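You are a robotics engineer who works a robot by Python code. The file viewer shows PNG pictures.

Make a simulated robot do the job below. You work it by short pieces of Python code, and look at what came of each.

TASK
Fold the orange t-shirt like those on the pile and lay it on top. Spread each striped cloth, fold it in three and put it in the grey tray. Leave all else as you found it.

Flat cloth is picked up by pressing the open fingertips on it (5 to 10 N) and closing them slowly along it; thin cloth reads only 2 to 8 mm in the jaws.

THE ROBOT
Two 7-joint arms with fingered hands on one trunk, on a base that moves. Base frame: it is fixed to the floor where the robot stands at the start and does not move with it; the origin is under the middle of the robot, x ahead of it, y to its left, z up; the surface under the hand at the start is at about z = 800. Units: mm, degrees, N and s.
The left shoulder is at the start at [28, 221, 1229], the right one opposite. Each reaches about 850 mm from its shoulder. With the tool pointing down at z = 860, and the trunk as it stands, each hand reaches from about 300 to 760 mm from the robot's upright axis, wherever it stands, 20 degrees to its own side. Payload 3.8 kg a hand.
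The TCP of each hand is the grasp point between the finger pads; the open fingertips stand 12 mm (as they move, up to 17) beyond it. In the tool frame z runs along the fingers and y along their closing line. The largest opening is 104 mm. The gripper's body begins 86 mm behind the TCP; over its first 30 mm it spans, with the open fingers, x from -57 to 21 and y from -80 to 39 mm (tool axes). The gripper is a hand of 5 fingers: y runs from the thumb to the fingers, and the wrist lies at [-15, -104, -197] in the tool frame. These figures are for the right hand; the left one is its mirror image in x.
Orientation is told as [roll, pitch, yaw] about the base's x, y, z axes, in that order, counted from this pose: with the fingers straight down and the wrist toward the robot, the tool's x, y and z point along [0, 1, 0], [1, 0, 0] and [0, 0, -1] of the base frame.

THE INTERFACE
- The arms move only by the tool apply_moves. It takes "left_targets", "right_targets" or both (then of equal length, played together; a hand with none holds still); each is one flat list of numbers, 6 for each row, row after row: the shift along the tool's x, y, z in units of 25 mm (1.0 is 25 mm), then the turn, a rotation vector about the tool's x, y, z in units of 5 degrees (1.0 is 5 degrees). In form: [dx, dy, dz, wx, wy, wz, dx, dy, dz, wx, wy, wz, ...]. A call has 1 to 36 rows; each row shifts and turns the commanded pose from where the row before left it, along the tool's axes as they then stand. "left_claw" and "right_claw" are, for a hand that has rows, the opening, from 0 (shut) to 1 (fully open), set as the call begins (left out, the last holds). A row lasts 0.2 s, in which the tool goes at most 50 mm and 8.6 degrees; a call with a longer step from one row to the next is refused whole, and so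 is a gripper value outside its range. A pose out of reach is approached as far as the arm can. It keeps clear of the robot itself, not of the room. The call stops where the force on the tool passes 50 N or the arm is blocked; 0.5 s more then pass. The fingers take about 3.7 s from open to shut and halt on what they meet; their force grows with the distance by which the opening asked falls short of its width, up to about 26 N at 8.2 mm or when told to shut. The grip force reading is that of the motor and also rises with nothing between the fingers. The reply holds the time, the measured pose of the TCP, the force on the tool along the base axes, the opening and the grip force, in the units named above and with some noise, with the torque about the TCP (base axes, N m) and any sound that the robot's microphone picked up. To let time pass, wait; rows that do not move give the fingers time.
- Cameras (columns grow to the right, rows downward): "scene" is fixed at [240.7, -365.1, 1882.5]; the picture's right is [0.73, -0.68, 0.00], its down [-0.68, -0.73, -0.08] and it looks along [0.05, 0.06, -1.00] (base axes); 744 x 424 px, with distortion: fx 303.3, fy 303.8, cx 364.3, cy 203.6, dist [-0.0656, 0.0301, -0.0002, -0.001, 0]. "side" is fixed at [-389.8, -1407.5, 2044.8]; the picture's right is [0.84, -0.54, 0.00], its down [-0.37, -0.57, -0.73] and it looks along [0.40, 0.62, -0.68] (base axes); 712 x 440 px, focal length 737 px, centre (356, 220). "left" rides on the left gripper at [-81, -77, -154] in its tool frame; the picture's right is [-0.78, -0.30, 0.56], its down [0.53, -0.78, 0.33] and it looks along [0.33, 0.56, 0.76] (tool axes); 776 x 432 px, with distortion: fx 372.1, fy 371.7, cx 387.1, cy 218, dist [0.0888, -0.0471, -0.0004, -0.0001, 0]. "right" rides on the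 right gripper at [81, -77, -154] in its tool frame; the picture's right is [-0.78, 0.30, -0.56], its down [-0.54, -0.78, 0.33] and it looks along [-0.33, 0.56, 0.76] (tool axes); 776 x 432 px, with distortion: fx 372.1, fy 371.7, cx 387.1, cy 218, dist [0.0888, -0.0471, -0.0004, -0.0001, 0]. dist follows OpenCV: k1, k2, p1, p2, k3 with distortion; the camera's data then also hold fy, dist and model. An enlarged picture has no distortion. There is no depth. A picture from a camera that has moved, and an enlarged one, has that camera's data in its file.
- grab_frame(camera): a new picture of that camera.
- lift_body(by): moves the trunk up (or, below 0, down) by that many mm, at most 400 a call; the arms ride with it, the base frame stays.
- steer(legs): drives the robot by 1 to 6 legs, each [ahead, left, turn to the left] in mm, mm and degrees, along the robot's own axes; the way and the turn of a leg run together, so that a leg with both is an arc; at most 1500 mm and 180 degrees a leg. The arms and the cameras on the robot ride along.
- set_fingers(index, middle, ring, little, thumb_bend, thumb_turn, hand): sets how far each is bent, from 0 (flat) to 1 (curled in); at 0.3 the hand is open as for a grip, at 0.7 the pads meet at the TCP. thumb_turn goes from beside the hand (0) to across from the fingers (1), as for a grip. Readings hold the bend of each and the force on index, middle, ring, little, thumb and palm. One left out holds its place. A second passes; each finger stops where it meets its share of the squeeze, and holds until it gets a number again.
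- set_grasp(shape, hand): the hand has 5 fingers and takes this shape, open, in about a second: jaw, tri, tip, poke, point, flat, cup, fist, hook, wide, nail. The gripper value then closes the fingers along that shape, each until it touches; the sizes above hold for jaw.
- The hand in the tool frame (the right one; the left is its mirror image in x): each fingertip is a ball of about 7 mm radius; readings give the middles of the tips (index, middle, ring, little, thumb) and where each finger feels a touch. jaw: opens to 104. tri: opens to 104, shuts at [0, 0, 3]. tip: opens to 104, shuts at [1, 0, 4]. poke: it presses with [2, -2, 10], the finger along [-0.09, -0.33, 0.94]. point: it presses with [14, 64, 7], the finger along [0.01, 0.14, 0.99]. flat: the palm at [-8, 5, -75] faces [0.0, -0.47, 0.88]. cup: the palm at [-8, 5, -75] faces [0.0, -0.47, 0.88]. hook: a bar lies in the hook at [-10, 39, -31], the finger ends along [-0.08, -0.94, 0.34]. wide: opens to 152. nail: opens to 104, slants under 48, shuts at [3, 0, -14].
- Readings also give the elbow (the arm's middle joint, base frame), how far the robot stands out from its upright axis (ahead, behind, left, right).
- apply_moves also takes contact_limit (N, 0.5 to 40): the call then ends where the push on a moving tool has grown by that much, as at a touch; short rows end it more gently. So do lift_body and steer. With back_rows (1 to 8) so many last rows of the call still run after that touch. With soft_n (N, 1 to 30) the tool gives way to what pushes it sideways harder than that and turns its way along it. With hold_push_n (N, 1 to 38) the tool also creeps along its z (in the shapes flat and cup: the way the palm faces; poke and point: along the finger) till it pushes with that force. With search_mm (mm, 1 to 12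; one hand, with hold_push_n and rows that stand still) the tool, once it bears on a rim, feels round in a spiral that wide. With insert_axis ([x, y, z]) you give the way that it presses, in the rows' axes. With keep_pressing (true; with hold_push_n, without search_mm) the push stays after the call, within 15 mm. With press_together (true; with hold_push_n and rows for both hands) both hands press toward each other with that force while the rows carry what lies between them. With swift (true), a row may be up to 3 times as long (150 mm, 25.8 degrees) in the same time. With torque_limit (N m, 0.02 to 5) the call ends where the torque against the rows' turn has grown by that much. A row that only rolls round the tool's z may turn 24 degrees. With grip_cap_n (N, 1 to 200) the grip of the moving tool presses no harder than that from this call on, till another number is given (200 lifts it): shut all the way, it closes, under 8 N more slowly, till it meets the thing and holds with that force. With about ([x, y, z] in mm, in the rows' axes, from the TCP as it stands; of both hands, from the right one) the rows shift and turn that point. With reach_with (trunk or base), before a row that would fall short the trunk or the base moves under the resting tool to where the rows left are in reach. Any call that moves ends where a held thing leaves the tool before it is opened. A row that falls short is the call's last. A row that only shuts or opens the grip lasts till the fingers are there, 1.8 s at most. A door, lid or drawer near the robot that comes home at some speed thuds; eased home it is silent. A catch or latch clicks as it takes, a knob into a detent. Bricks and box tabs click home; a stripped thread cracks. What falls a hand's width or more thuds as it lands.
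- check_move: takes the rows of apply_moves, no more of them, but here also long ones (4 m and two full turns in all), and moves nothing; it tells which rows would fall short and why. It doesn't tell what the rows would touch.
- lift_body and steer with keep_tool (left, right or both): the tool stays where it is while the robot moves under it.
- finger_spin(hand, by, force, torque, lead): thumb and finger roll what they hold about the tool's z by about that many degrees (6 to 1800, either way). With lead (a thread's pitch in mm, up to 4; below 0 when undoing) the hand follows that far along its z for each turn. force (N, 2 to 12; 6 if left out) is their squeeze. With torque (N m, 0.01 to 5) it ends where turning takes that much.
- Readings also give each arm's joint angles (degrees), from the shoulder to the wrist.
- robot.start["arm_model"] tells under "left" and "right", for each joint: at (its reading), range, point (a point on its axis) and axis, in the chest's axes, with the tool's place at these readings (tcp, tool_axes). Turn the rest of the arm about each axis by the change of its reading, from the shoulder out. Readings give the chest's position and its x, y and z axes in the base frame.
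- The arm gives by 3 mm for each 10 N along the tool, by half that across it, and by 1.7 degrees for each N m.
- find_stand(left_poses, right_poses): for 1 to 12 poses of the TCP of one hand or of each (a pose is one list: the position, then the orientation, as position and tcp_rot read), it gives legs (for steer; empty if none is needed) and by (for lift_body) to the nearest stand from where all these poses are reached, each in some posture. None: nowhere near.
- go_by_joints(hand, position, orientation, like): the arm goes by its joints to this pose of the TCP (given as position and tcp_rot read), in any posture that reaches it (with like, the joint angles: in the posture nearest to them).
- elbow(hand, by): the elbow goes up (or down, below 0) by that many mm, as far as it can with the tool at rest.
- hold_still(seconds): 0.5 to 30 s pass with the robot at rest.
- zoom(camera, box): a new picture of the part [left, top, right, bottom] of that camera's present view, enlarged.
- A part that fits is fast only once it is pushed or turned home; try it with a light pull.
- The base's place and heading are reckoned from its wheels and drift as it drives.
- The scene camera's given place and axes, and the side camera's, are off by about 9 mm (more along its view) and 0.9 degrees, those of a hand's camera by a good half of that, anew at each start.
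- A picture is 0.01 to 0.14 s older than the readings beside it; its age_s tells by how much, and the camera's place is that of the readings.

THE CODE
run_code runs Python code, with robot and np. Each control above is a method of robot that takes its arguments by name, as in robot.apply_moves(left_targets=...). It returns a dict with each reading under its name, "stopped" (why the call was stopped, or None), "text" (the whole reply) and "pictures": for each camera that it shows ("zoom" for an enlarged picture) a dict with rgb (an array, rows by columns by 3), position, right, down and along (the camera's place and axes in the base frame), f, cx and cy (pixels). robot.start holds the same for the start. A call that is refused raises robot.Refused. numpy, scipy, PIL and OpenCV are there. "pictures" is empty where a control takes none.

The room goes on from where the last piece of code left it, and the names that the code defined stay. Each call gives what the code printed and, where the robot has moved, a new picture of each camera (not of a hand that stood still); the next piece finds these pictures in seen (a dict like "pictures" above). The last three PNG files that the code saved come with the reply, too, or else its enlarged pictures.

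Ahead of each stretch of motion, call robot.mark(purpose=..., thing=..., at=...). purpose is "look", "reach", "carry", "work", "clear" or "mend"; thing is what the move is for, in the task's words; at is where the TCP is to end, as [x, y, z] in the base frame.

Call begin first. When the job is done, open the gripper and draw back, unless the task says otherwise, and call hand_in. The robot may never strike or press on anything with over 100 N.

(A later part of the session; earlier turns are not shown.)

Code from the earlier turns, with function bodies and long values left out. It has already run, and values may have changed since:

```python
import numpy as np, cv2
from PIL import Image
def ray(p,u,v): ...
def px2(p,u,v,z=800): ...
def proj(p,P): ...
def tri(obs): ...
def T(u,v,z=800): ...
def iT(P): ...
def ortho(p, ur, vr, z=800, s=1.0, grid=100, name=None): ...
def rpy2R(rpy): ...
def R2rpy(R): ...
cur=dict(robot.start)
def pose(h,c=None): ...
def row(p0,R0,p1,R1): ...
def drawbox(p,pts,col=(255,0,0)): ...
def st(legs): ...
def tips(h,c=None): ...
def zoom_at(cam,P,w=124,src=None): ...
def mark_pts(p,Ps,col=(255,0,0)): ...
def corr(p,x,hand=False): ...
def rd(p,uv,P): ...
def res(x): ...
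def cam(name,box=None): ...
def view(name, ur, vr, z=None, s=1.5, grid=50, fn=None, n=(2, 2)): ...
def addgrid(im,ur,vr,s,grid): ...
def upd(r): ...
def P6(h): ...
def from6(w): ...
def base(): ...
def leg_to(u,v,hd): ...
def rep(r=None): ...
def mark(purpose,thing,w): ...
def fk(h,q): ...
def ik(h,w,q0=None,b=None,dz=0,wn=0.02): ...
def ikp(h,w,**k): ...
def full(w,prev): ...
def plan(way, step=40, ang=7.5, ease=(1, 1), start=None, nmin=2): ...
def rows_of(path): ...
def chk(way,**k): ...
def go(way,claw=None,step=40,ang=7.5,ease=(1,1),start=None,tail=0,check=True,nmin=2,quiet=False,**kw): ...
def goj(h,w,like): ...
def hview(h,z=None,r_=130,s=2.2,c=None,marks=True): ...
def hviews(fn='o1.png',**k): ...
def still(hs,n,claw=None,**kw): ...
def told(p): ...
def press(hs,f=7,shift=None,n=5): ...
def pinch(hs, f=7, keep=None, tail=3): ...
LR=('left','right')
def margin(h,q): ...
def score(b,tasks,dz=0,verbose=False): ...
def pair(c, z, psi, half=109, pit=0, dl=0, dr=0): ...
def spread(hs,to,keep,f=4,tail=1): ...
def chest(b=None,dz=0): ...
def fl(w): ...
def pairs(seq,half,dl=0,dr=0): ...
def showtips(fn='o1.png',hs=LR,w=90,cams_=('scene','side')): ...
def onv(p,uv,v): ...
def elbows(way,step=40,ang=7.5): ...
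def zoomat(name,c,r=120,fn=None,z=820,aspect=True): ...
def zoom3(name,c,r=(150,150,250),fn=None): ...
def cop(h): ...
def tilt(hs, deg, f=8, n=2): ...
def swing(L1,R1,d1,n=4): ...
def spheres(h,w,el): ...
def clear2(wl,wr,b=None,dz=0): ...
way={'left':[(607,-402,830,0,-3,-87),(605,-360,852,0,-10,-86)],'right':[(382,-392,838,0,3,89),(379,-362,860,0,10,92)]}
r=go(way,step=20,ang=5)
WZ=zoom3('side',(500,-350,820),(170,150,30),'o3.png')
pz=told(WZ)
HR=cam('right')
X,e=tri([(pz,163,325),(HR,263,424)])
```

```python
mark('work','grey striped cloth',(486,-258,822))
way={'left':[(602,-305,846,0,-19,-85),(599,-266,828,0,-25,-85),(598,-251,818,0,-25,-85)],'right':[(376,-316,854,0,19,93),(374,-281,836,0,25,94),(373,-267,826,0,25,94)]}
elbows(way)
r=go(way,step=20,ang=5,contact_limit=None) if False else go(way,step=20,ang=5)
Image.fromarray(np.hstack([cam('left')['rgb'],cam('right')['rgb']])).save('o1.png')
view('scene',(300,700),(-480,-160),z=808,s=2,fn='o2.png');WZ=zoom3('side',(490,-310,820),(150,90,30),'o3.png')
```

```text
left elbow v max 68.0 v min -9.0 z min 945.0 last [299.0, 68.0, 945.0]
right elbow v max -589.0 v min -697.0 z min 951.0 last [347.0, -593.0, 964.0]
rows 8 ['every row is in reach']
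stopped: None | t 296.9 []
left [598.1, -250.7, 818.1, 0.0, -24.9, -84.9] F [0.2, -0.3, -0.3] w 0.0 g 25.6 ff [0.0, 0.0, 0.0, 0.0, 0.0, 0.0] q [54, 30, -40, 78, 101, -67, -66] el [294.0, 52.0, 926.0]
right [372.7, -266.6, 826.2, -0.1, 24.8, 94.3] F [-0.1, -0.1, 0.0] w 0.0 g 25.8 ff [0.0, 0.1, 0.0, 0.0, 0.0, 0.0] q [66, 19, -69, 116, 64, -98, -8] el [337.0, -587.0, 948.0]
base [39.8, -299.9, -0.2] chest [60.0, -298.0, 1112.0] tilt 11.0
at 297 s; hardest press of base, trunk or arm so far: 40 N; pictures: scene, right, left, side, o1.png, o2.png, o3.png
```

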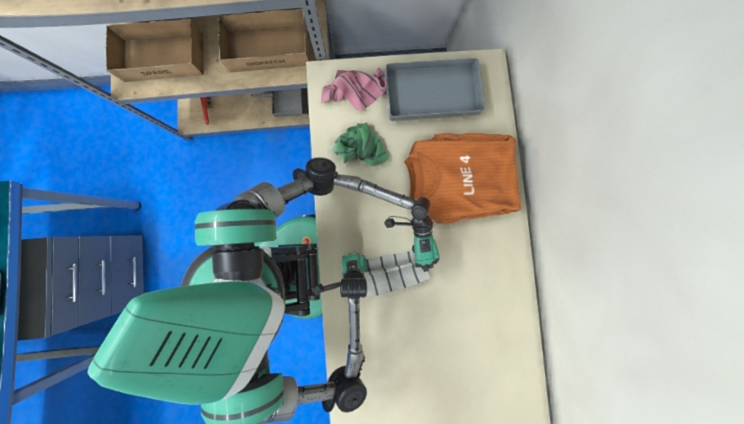

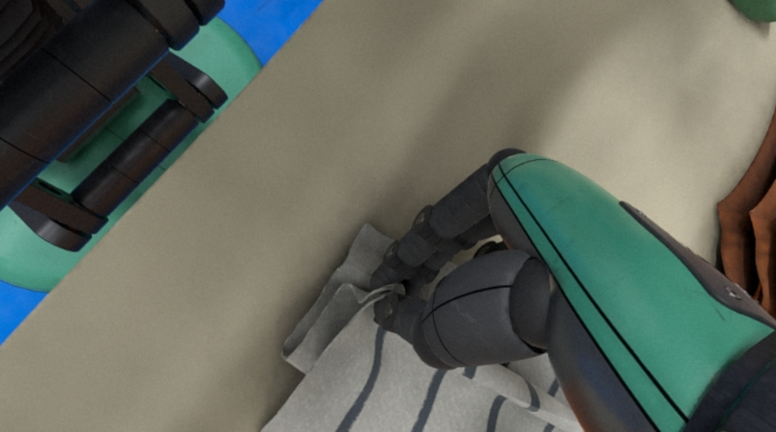

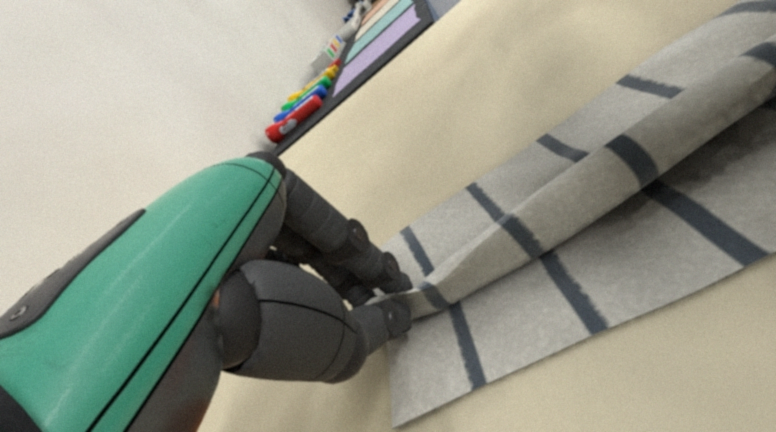

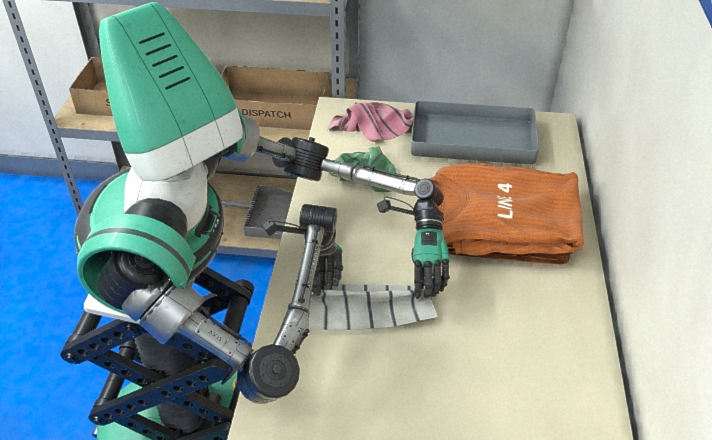

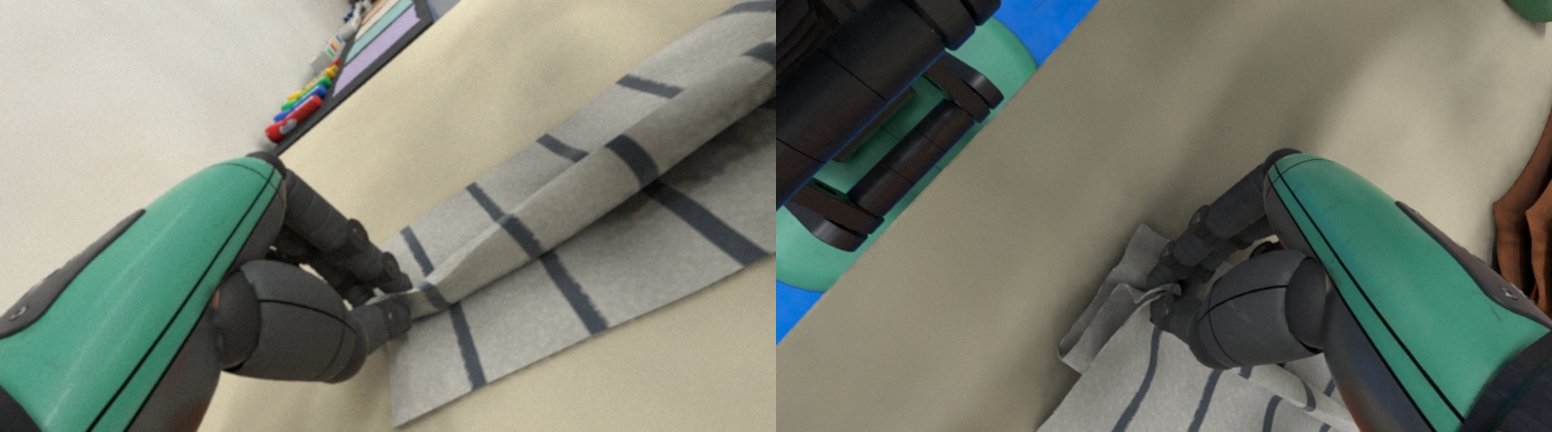

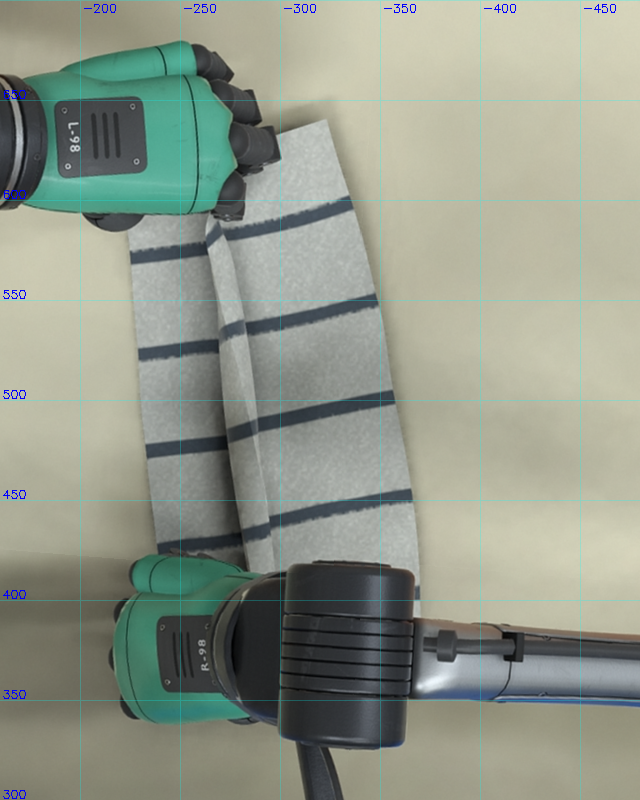

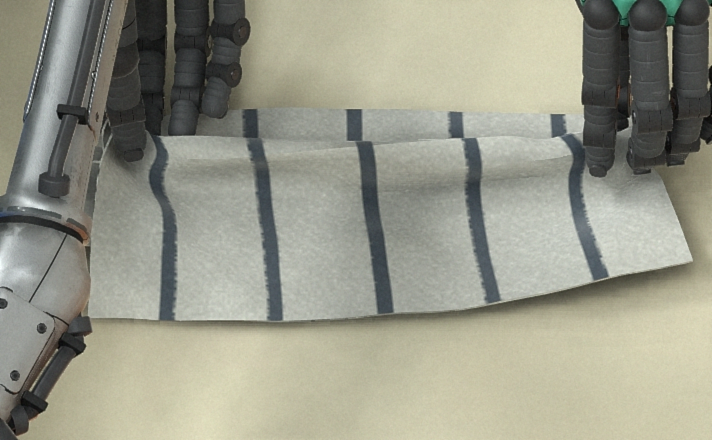

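```python
mark('work','grey striped cloth',(486,-232,822))
way={'left':[(597,-249,835,0,-25,-85),(596,-236,853,0,-25,-85)],'right':[(372,-267,843,0,25,94),(371,-260,860,0,25,94)]}
r=go(way,step=15,ang=5)
Image.fromarray(np.hstack([cam('left')['rgb'],cam('right')['rgb']])).save('o1.png')
view('scene',(300,700),(-480,-160),z=806,s=2,fn='o2.png');WZ=zoom3('side',(490,-310,820),(150,90,30),'o3.png')
```

```text
rows 5 ['every row is in reach']
stopped: None | t 298.3 []
left [595.7, -235.8, 853.2, 0.0, -24.8, -84.8] F [0.4, -0.1, -0.1] w 0.0 g 26.5 ff [0.0, 0.1, 0.1, 0.0, 0.0, 0.0] q [55, 33, -38, 81, 102, -70, -63] el [293.0, 66.0, 937.0]
right [370.5, -260.9, 859.9, -0.0, 25.2, 93.9] F [-0.3, -0.1, -0.5] w 0.0 g 25.9 ff [0.0, 0.1, 0.0, 0.1, 0.0, 0.0] q [72, 17, -69, 116, 70, -99, -4] el [355.0, -580.0, 975.0]
base [39.8, -299.9, -0.2] chest [60.0, -298.0, 1112.0] tilt 10.9
at 298 s; hardest press of base, trunk or arm so far: 40 N; pictures: scene, right, left, side, o1.png, o2.png, o3.png
```

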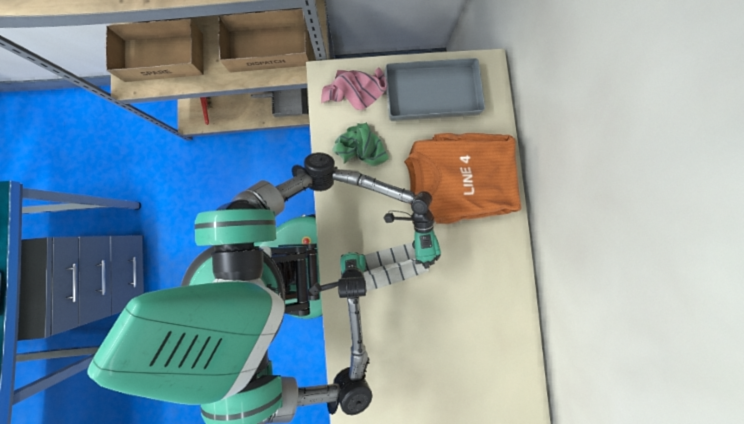

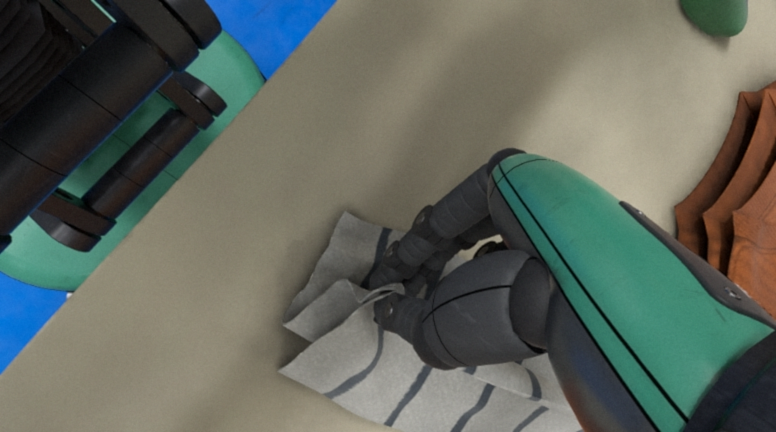

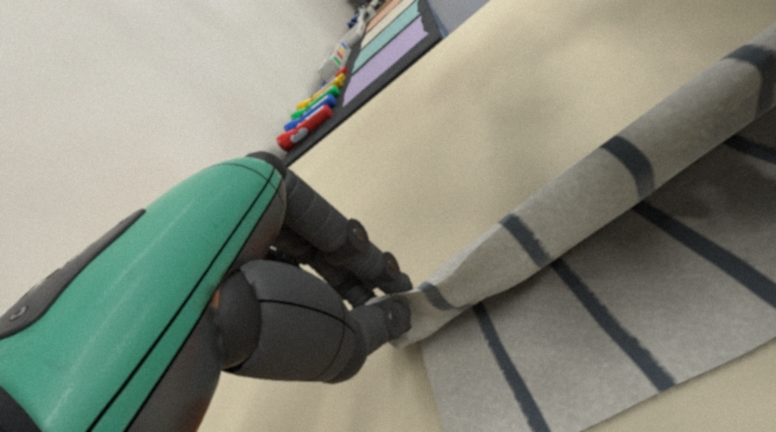

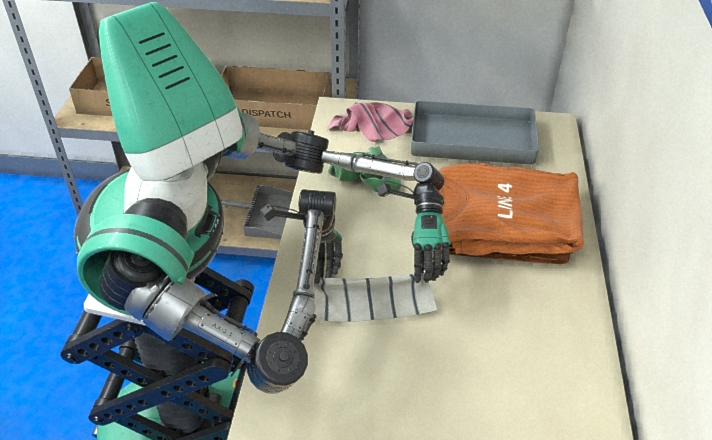

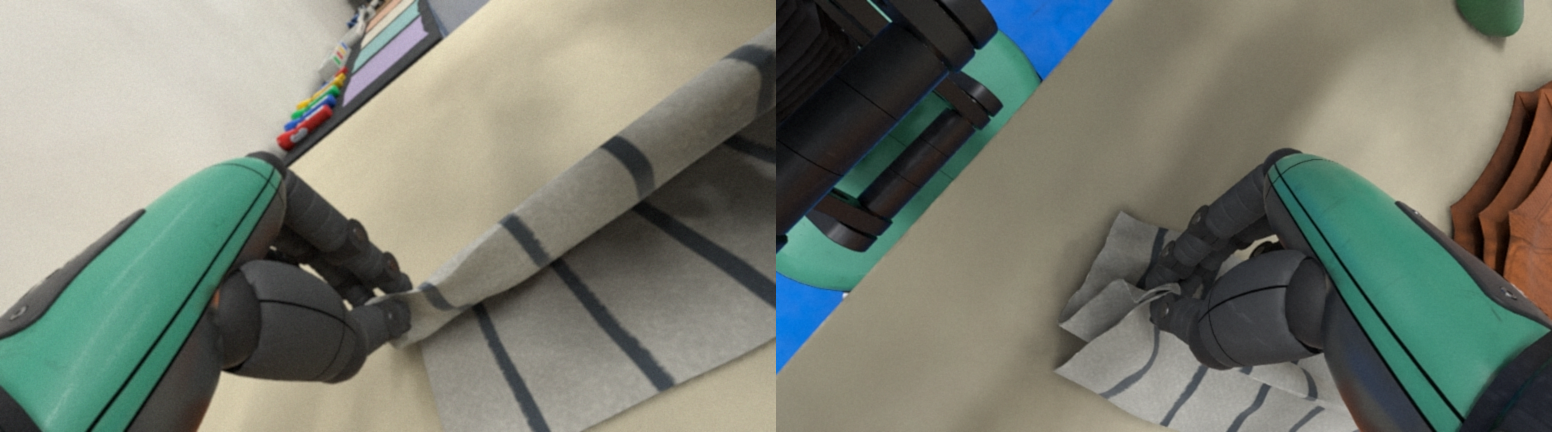

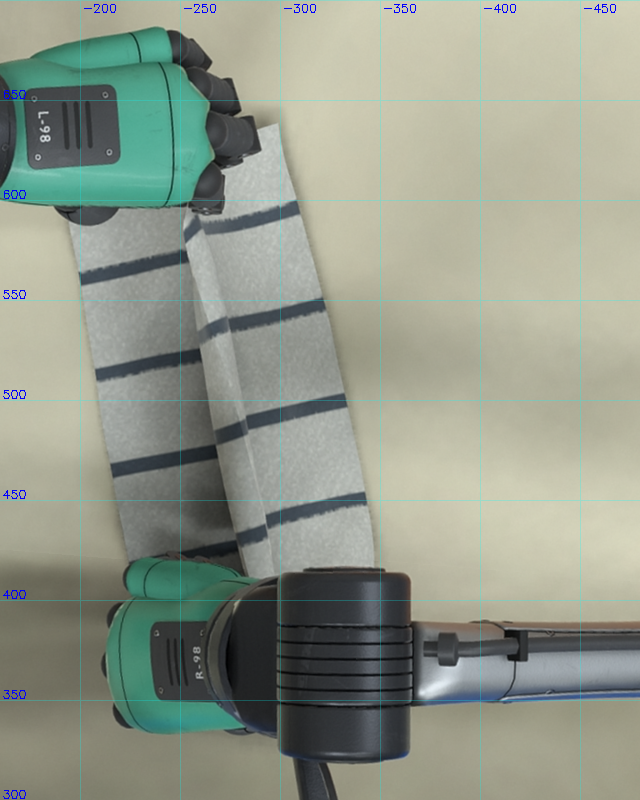

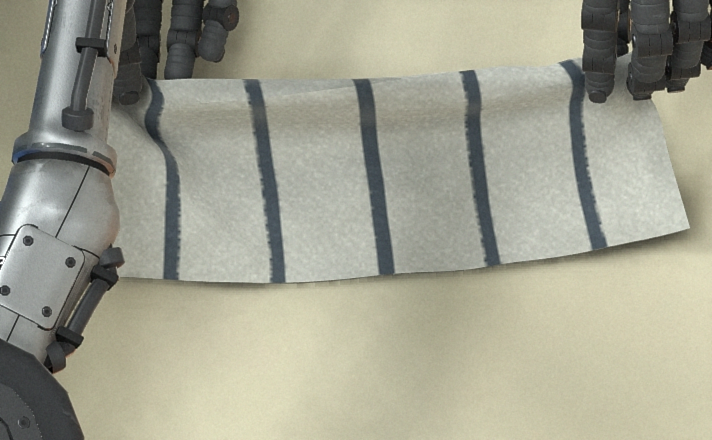

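```python
HR=cam('right');HL=cam('left')
RZ=cam('right',[250,190,450,400]);Image.fromarray(RZ['rgb']).save('o1.png')
LZ=cam('left',[340,260,700,432]);Image.fromarray(LZ['rgb']).save('o2.png')
for nm,px in [('corner',(347,210)),('hinge',(283,325)),('flap',(279,371))]:
    print(nm,[iT(px2(HR,*px,z)).round().tolist() for z in (803,808,815)])
for nm,px in [('far edge a',(441,431)),('far edge top',(420,342)),('stripe1 end',(545,431)),('stripe2 end',(667,388)),('stripe1 top',(478,303)),('stripe2 top',(555,262)),('stripe3 top',(638,206))]:
    print(nm,[iT(px2(HL,*px,z)).round().tolist() for z in (794,805)])
WZ=zoom3('side',(600,-280,820),(50,50,30),'o3.png')
```

```text
corner [[340.0, -233.0, 803.0], [339.0, -234.0, 808.0], [337.0, -235.0, 815.0]]
hinge [[350.0, -311.0, 803.0], [349.0, -311.0, 808.0], [347.0, -309.0, 815.0]]
flap [[365.0, -334.0, 803.0], [363.0, -333.0, 808.0], [361.0, -331.0, 815.0]]
far edge a [[608.0, -198.0, 794.0], [601.0, -192.0, 805.0]]
far edge top [[618.0, -251.0, 794.0], [610.0, -242.0, 805.0]]
stripe1 end [[558.0, -186.0, 794.0], [554.0, -181.0, 805.0]]
stripe2 end [[510.0, -190.0, 794.0], [510.0, -185.0, 805.0]]
stripe1 top [[575.0, -260.0, 794.0], [570.0, -250.0, 805.0]]
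stripe2 top [[527.0, -265.0, 794.0], [525.0, -255.0, 805.0]]
stripe3 top [[479.0, -277.0, 794.0], [481.0, -266.0, 805.0]]
at 298 s; hardest press of base, trunk or arm so far: 40 N; pictures: o1.png, o2.png, o3.png
```

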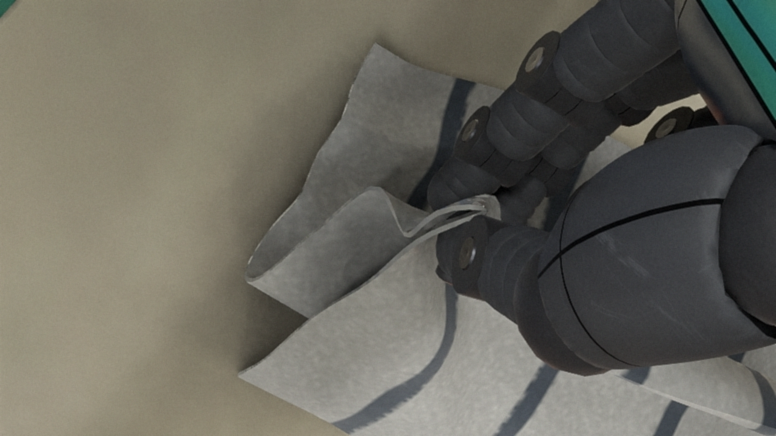

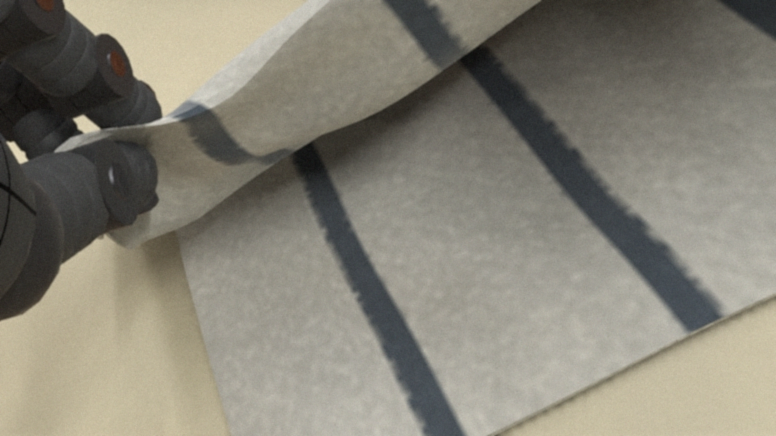

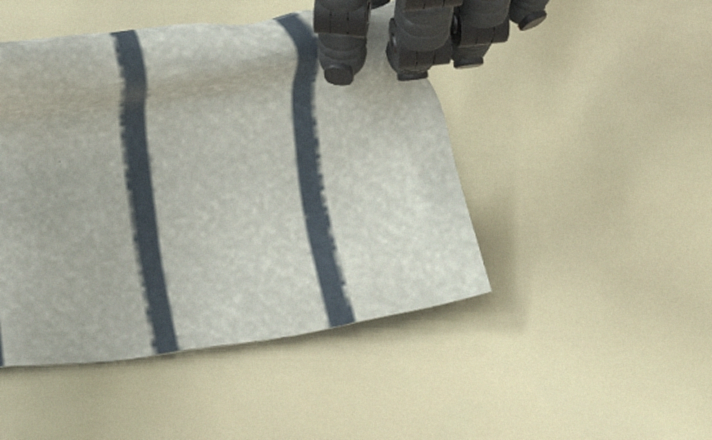

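```python
mark('work','grey striped cloth',(474,-226,822))
way={'left':[(590,-222,838,0,-25,-83),(586,-213,818,0,-25,-81)],'right':[(365,-248,845,0,25,96),(361,-240,826,0,25,98)]}
r=go(way,step=15,ang=5)
Image.fromarray(np.hstack([cam('left')['rgb'],cam('right')['rgb']])).save('o1.png')
view('scene',(300,700),(-440,-120),z=808,s=2,fn='o2.png');WZ=zoom3('side',(480,-270,820),(150,90,30),'o3.png')
```

```text
rows 5 ['every row is in reach']
stopped: None | t 299.7 []
left [586.5, -213.4, 818.0, -0.1, -25.3, -81.3] F [0.4, 0.0, 0.2] w 0.0 g 25.9 ff [0.1, 0.0, 0.0, 0.0, 0.1, 0.1] q [48, 36, -36, 84, 102, -66, -65] el [267.0, 81.0, 923.0]
right [361.1, -239.0, 826.3, -0.0, 25.0, 97.6] F [0.1, -0.4, -0.2] w 0.0 g 26.2 ff [0.1, 0.0, 0.0, 0.0, 0.0, 0.0] q [70, 14, -74, 113, 66, -96, -7] el [352.0, -565.0, 962.0]
base [39.8, -299.9, -0.2] chest [60.0, -298.0, 1112.0] tilt 10.9
at 300 s; hardest press of base, trunk or arm so far: 40 N; pictures: scene, right, left, side, o1.png, o2.png, o3.png
```

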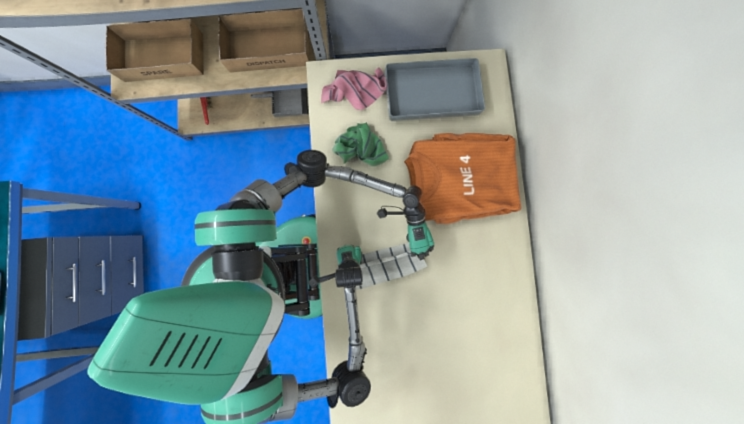

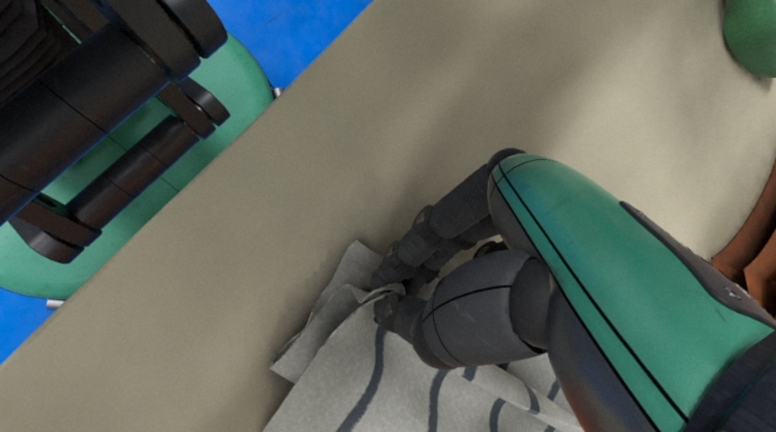

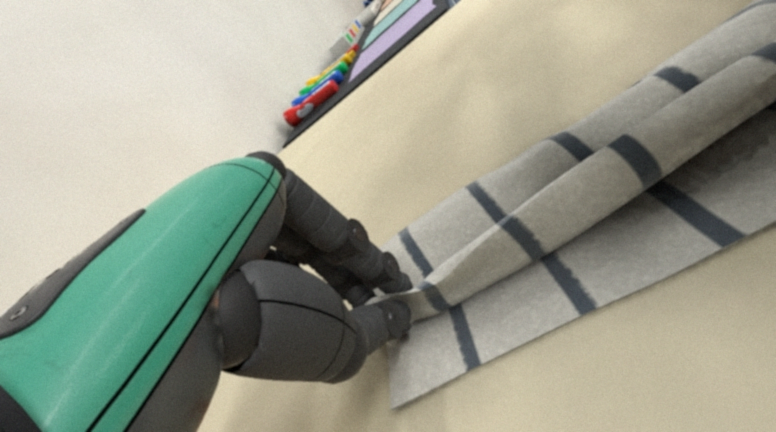

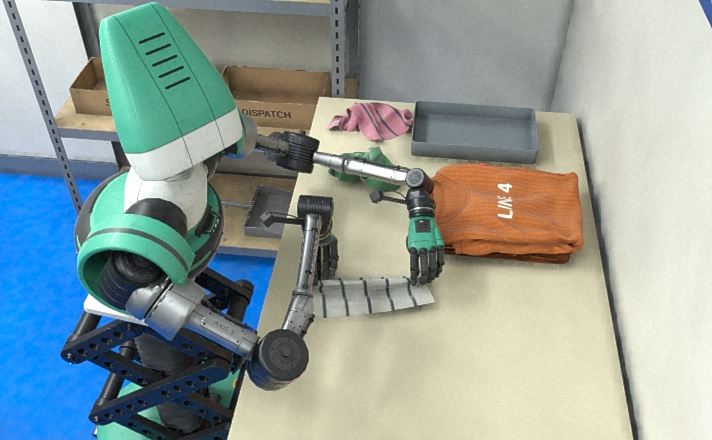

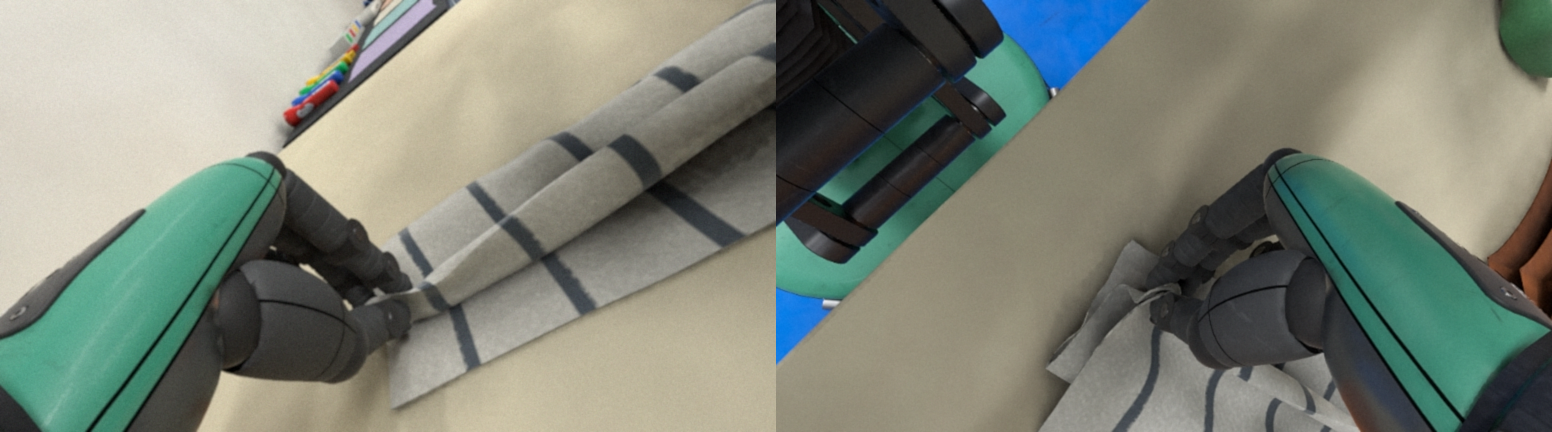

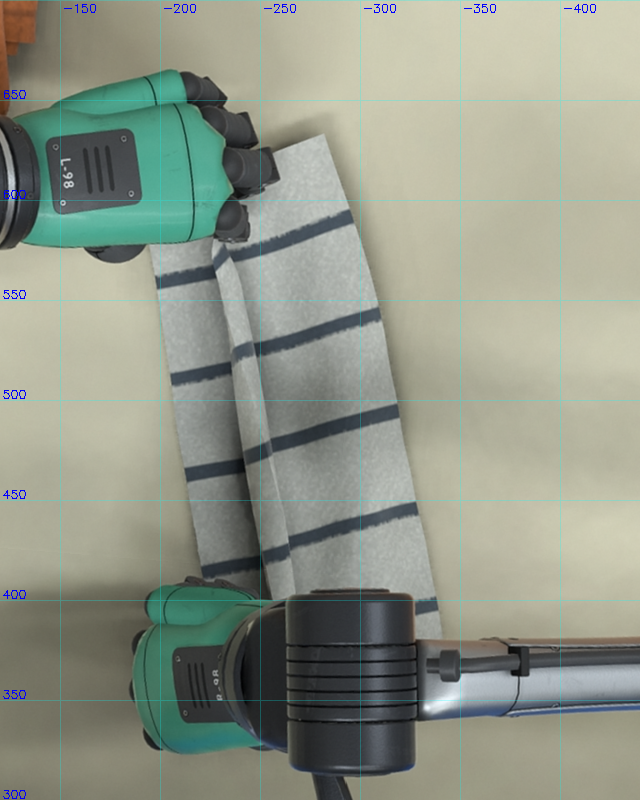

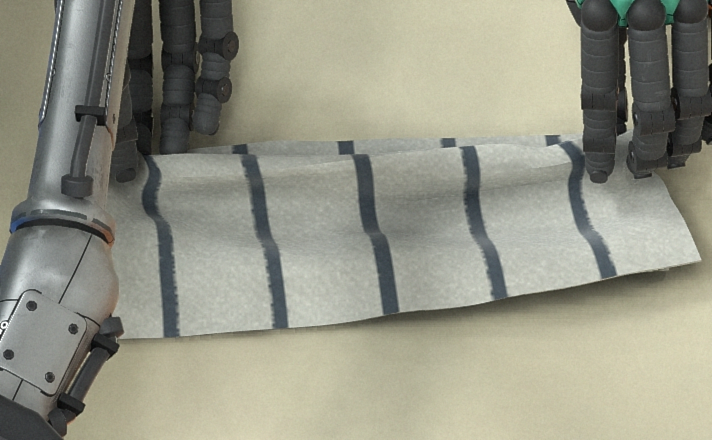

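```python
r=go({'left':[(584,-201,818,0,-25,-80)],'right':[(359,-228,826,0,25,99)]},step=12,check=False,quiet=True)
mark('clear','grey striped cloth',(470,-200,840))
r=still(LR,4,claw={'left':0.25,'right':0.25})
if r['stopped']: r=still(LR,3)
rep(r)
Image.fromarray(np.hstack([cam('left')['rgb'],cam('right')['rgb']])).save('o1.png')
view('scene',(300,700),(-440,-120),z=808,s=2,fn='o2.png');WZ=zoom3('side',(480,-270,820),(150,90,30),'o3.png')
```

```text
stopped: None | t 302.3 []
left [583.7, -201.1, 817.5, 0.0, -24.8, -80.1] F [0.7, -0.2, -0.1] w 28.1 g 0.1 ff [0.0, 0.0, 0.1, 0.0, 0.1, 0.0] q [47, 38, -35, 86, 102, -65, -64] el [259.0, 89.0, 924.0]
right [359.0, -228.0, 825.6, 0.1, 24.9, 99.3] F [-0.5, 0.0, -0.1] w 26.4 g 0.1 ff [0.1, 0.0, 0.0, 0.0, 0.0, 0.0] q [70, 12, -74, 111, 66, -96, -8] el [353.0, -554.0, 962.0]
base [39.8, -299.9, -0.2] chest [60.0, -298.0, 1112.0] tilt 10.9
at 302 s; hardest press of base, trunk or arm so far: 40 N; pictures: scene, right, left, side, o1.png, o2.png, o3.png
```

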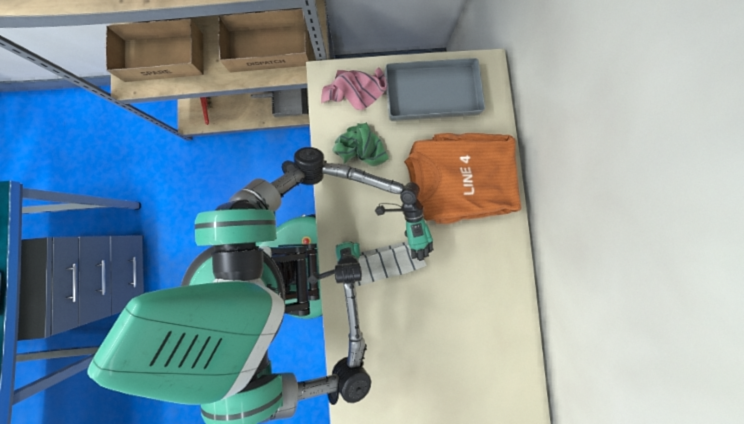

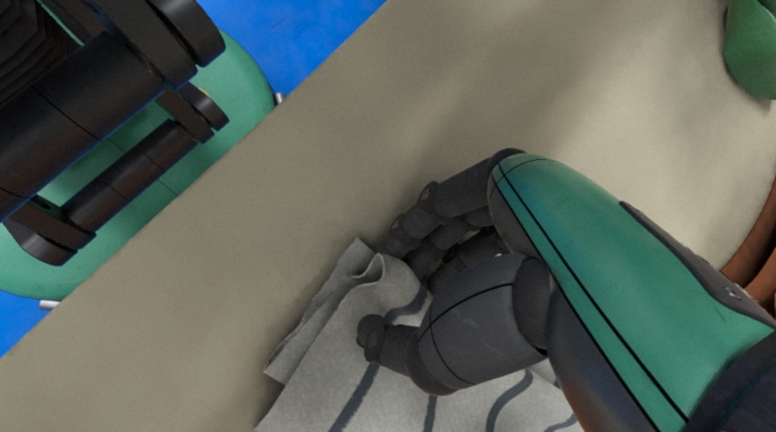

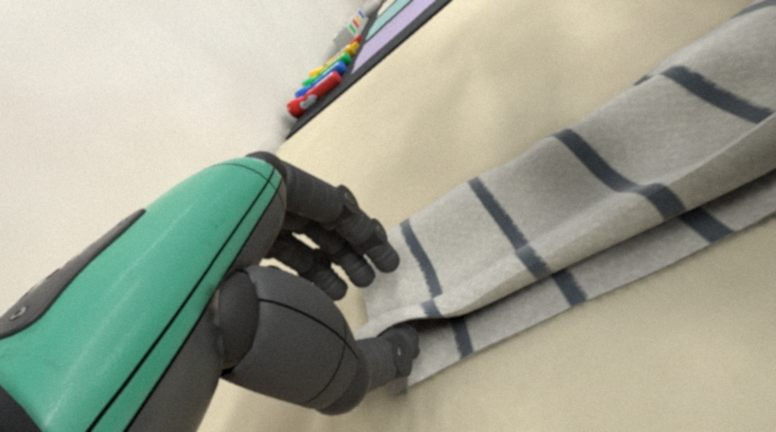

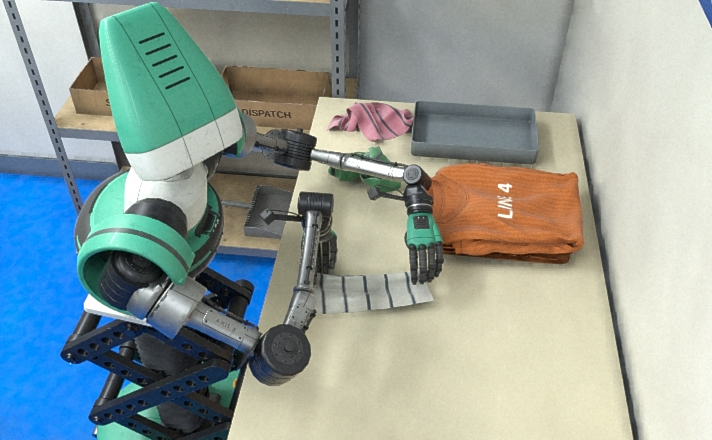

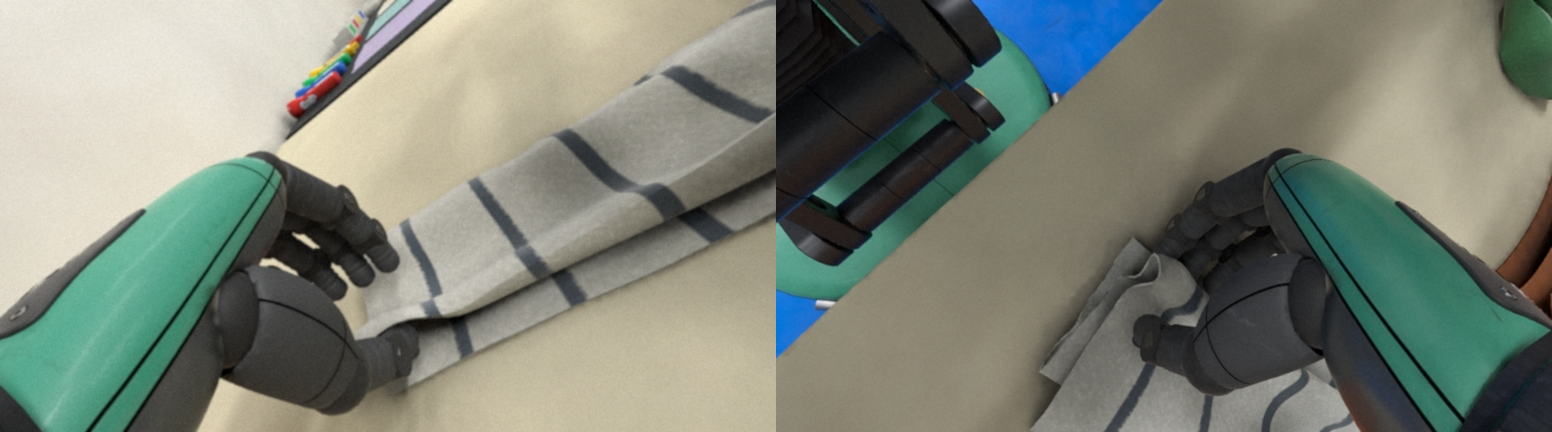

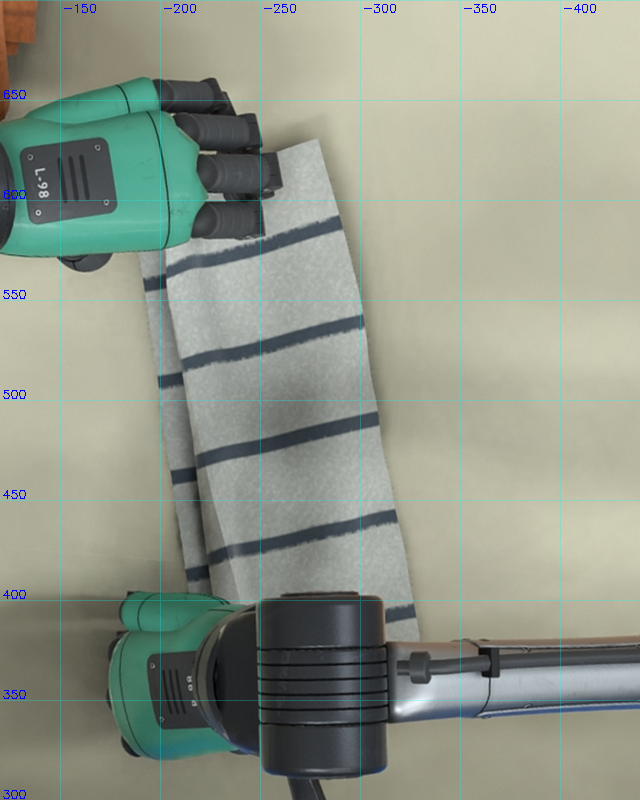

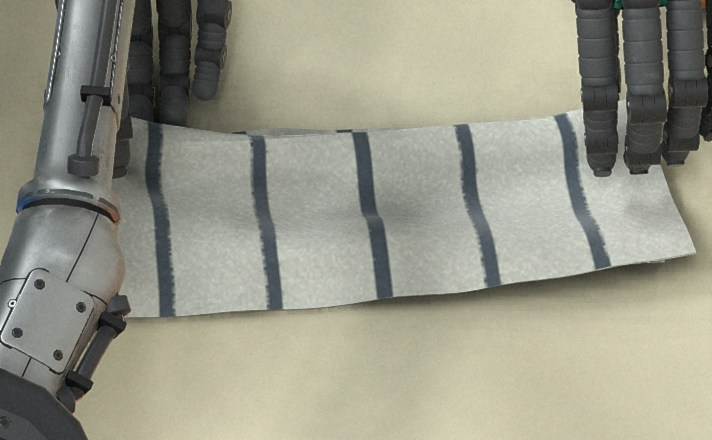

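```python
way={'left':[(581,-182,819,0,-17,-80),(580,-185,850,0,-6,-65),(580,-222,872,0,0,-8)],'right':[(356,-209,827,0,17,99),(357,-215,855,0,6,98),(366,-265,868,0,0,96)]}
print(clear2(way['left'][-1],way['right'][-1]))
elbows(way)
r=go(way,step=22,ang=7.5)
Image.fromarray(np.hstack([cam('left')['rgb'],cam('right')['rgb']])).save('o1.png')
view('scene',(300,700),(-440,-120),z=808,s=2,fn='o2.png');WZ=zoom3('side',(480,-270,820),(150,90,30),'o3.png')
```

```text
{'mL': 18, 'mR': 17, 'gap': 41, 'ij': (6, 3), 'eL': [279.0, -9.0, 883.0], 'eR': [266.0, -610.0, 881.0]}
left elbow v max 93.0 v min 44.0 z min 925.0 last [299.0, 44.0, 927.0]
right elbow v max -558.0 v min -679.0 z min 969.0 last [317.0, -679.0, 989.0]
rows 14 ['every row is in reach']
stopped: None | t 305.6 []
left [579.9, -221.5, 871.4, 0.0, -0.2, -7.9] F [0.2, 0.3, 0.0] w 28.1 g 0.0 ff [0.0, 0.0, 0.1, 0.1, 0.0, 0.0] q [62, 34, -52, 112, 34, -88, 48] el [308.0, 66.0, 956.0]
right [366.3, -265.4, 868.2, 0.0, 0.2, 95.8] F [0.0, 0.2, -0.1] w 26.4 g 0.0 ff [0.0, 0.1, 0.0, 0.0, 0.0, 0.1] q [59, 33, -57, 127, 75, -79, -17] el [301.0, -658.0, 942.0]
base [39.8, -299.9, -0.2] chest [60.0, -298.0, 1111.0] tilt 11.0
at 306 s; hardest press of base, trunk or arm so far: 40 N; pictures: scene, right, left, side, o1.png, o2.png, o3.png
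```

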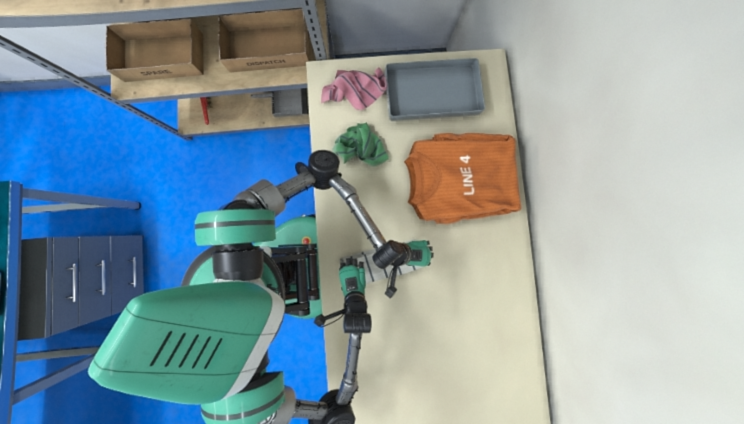

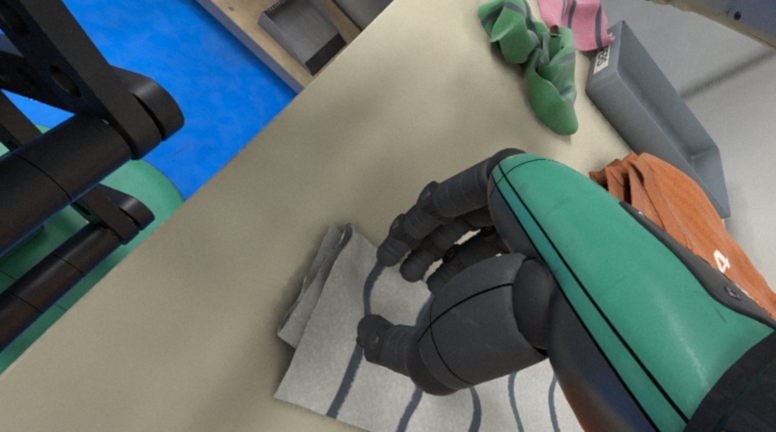

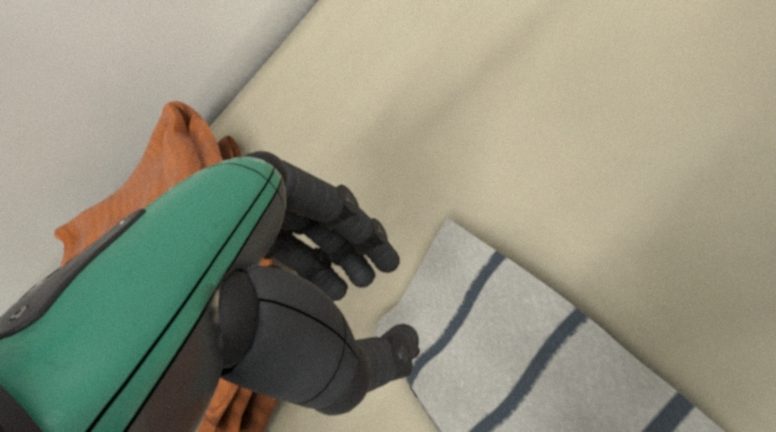

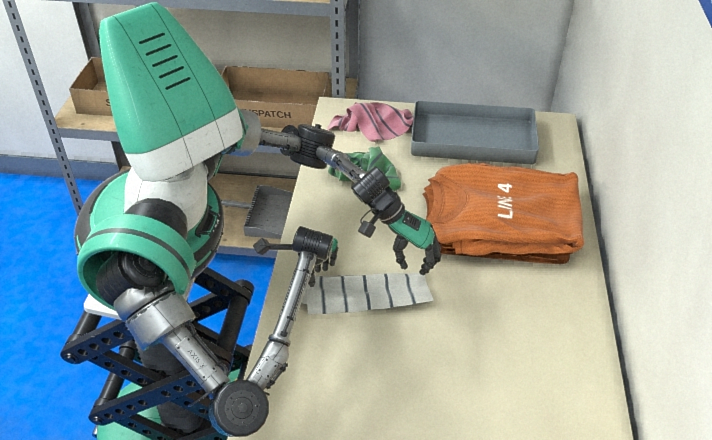

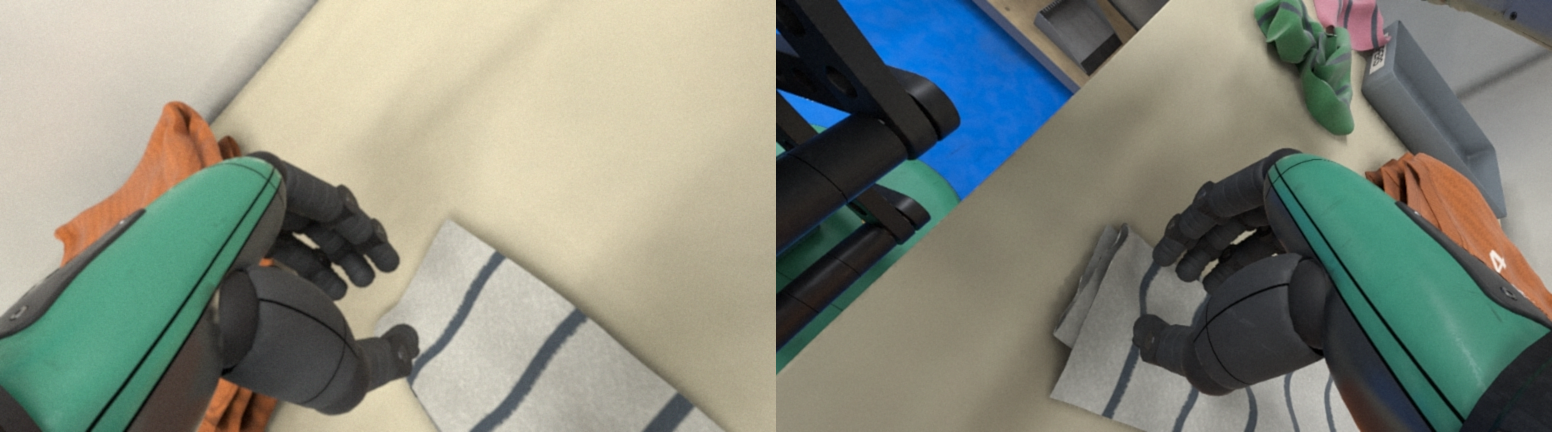

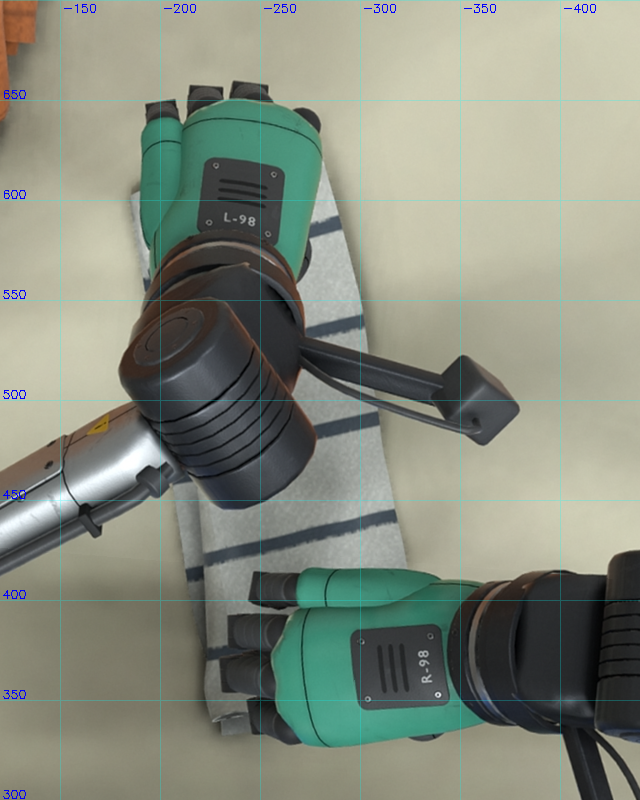

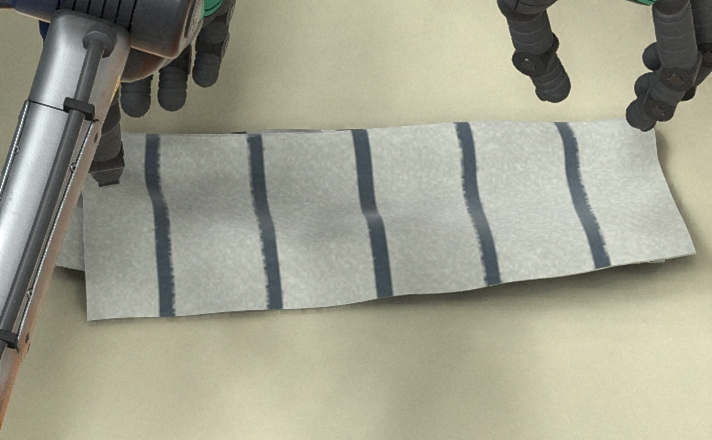

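```python
a=hview('left',z=806,r_=100,s=3,c=(580,-225));b=hview('right',z=812,r_=100,s=3,c=(380,-265));Image.fromarray(np.hstack([a,b])).save('o1.png')
view('scene',(500,940),(150,520),z=804,s=2,fn='o2.png');view('scene',(500,940),(150,520),z=846,s=2,fn='o3.png');
pz=told(WZ);HL=cam('left');HR=cam('right')
for nm,p2,a_,b_ in [('far flap corner',HL,(696,254),(448,217)),('far fold corner',HL,(654,121),(379,318)),('near flap corner',HR,(87,320),(274,397))]:
    X,e=tri([(pz,*a_),(p2,*b_)]);print(nm,iT(X).round(),np.round(e,1))
```

```text
far flap corner [ 631. -260.  811.] [0.4 0.4]
far fold corner [ 607. -178.  807.] [1.1 1.1]
near flap corner [ 361. -322.  802.] [0.5 0.5]
at 306 s; hardest press of base, trunk or arm so far: 40 N; pictures: o1.png, o2.png, o3.png
```

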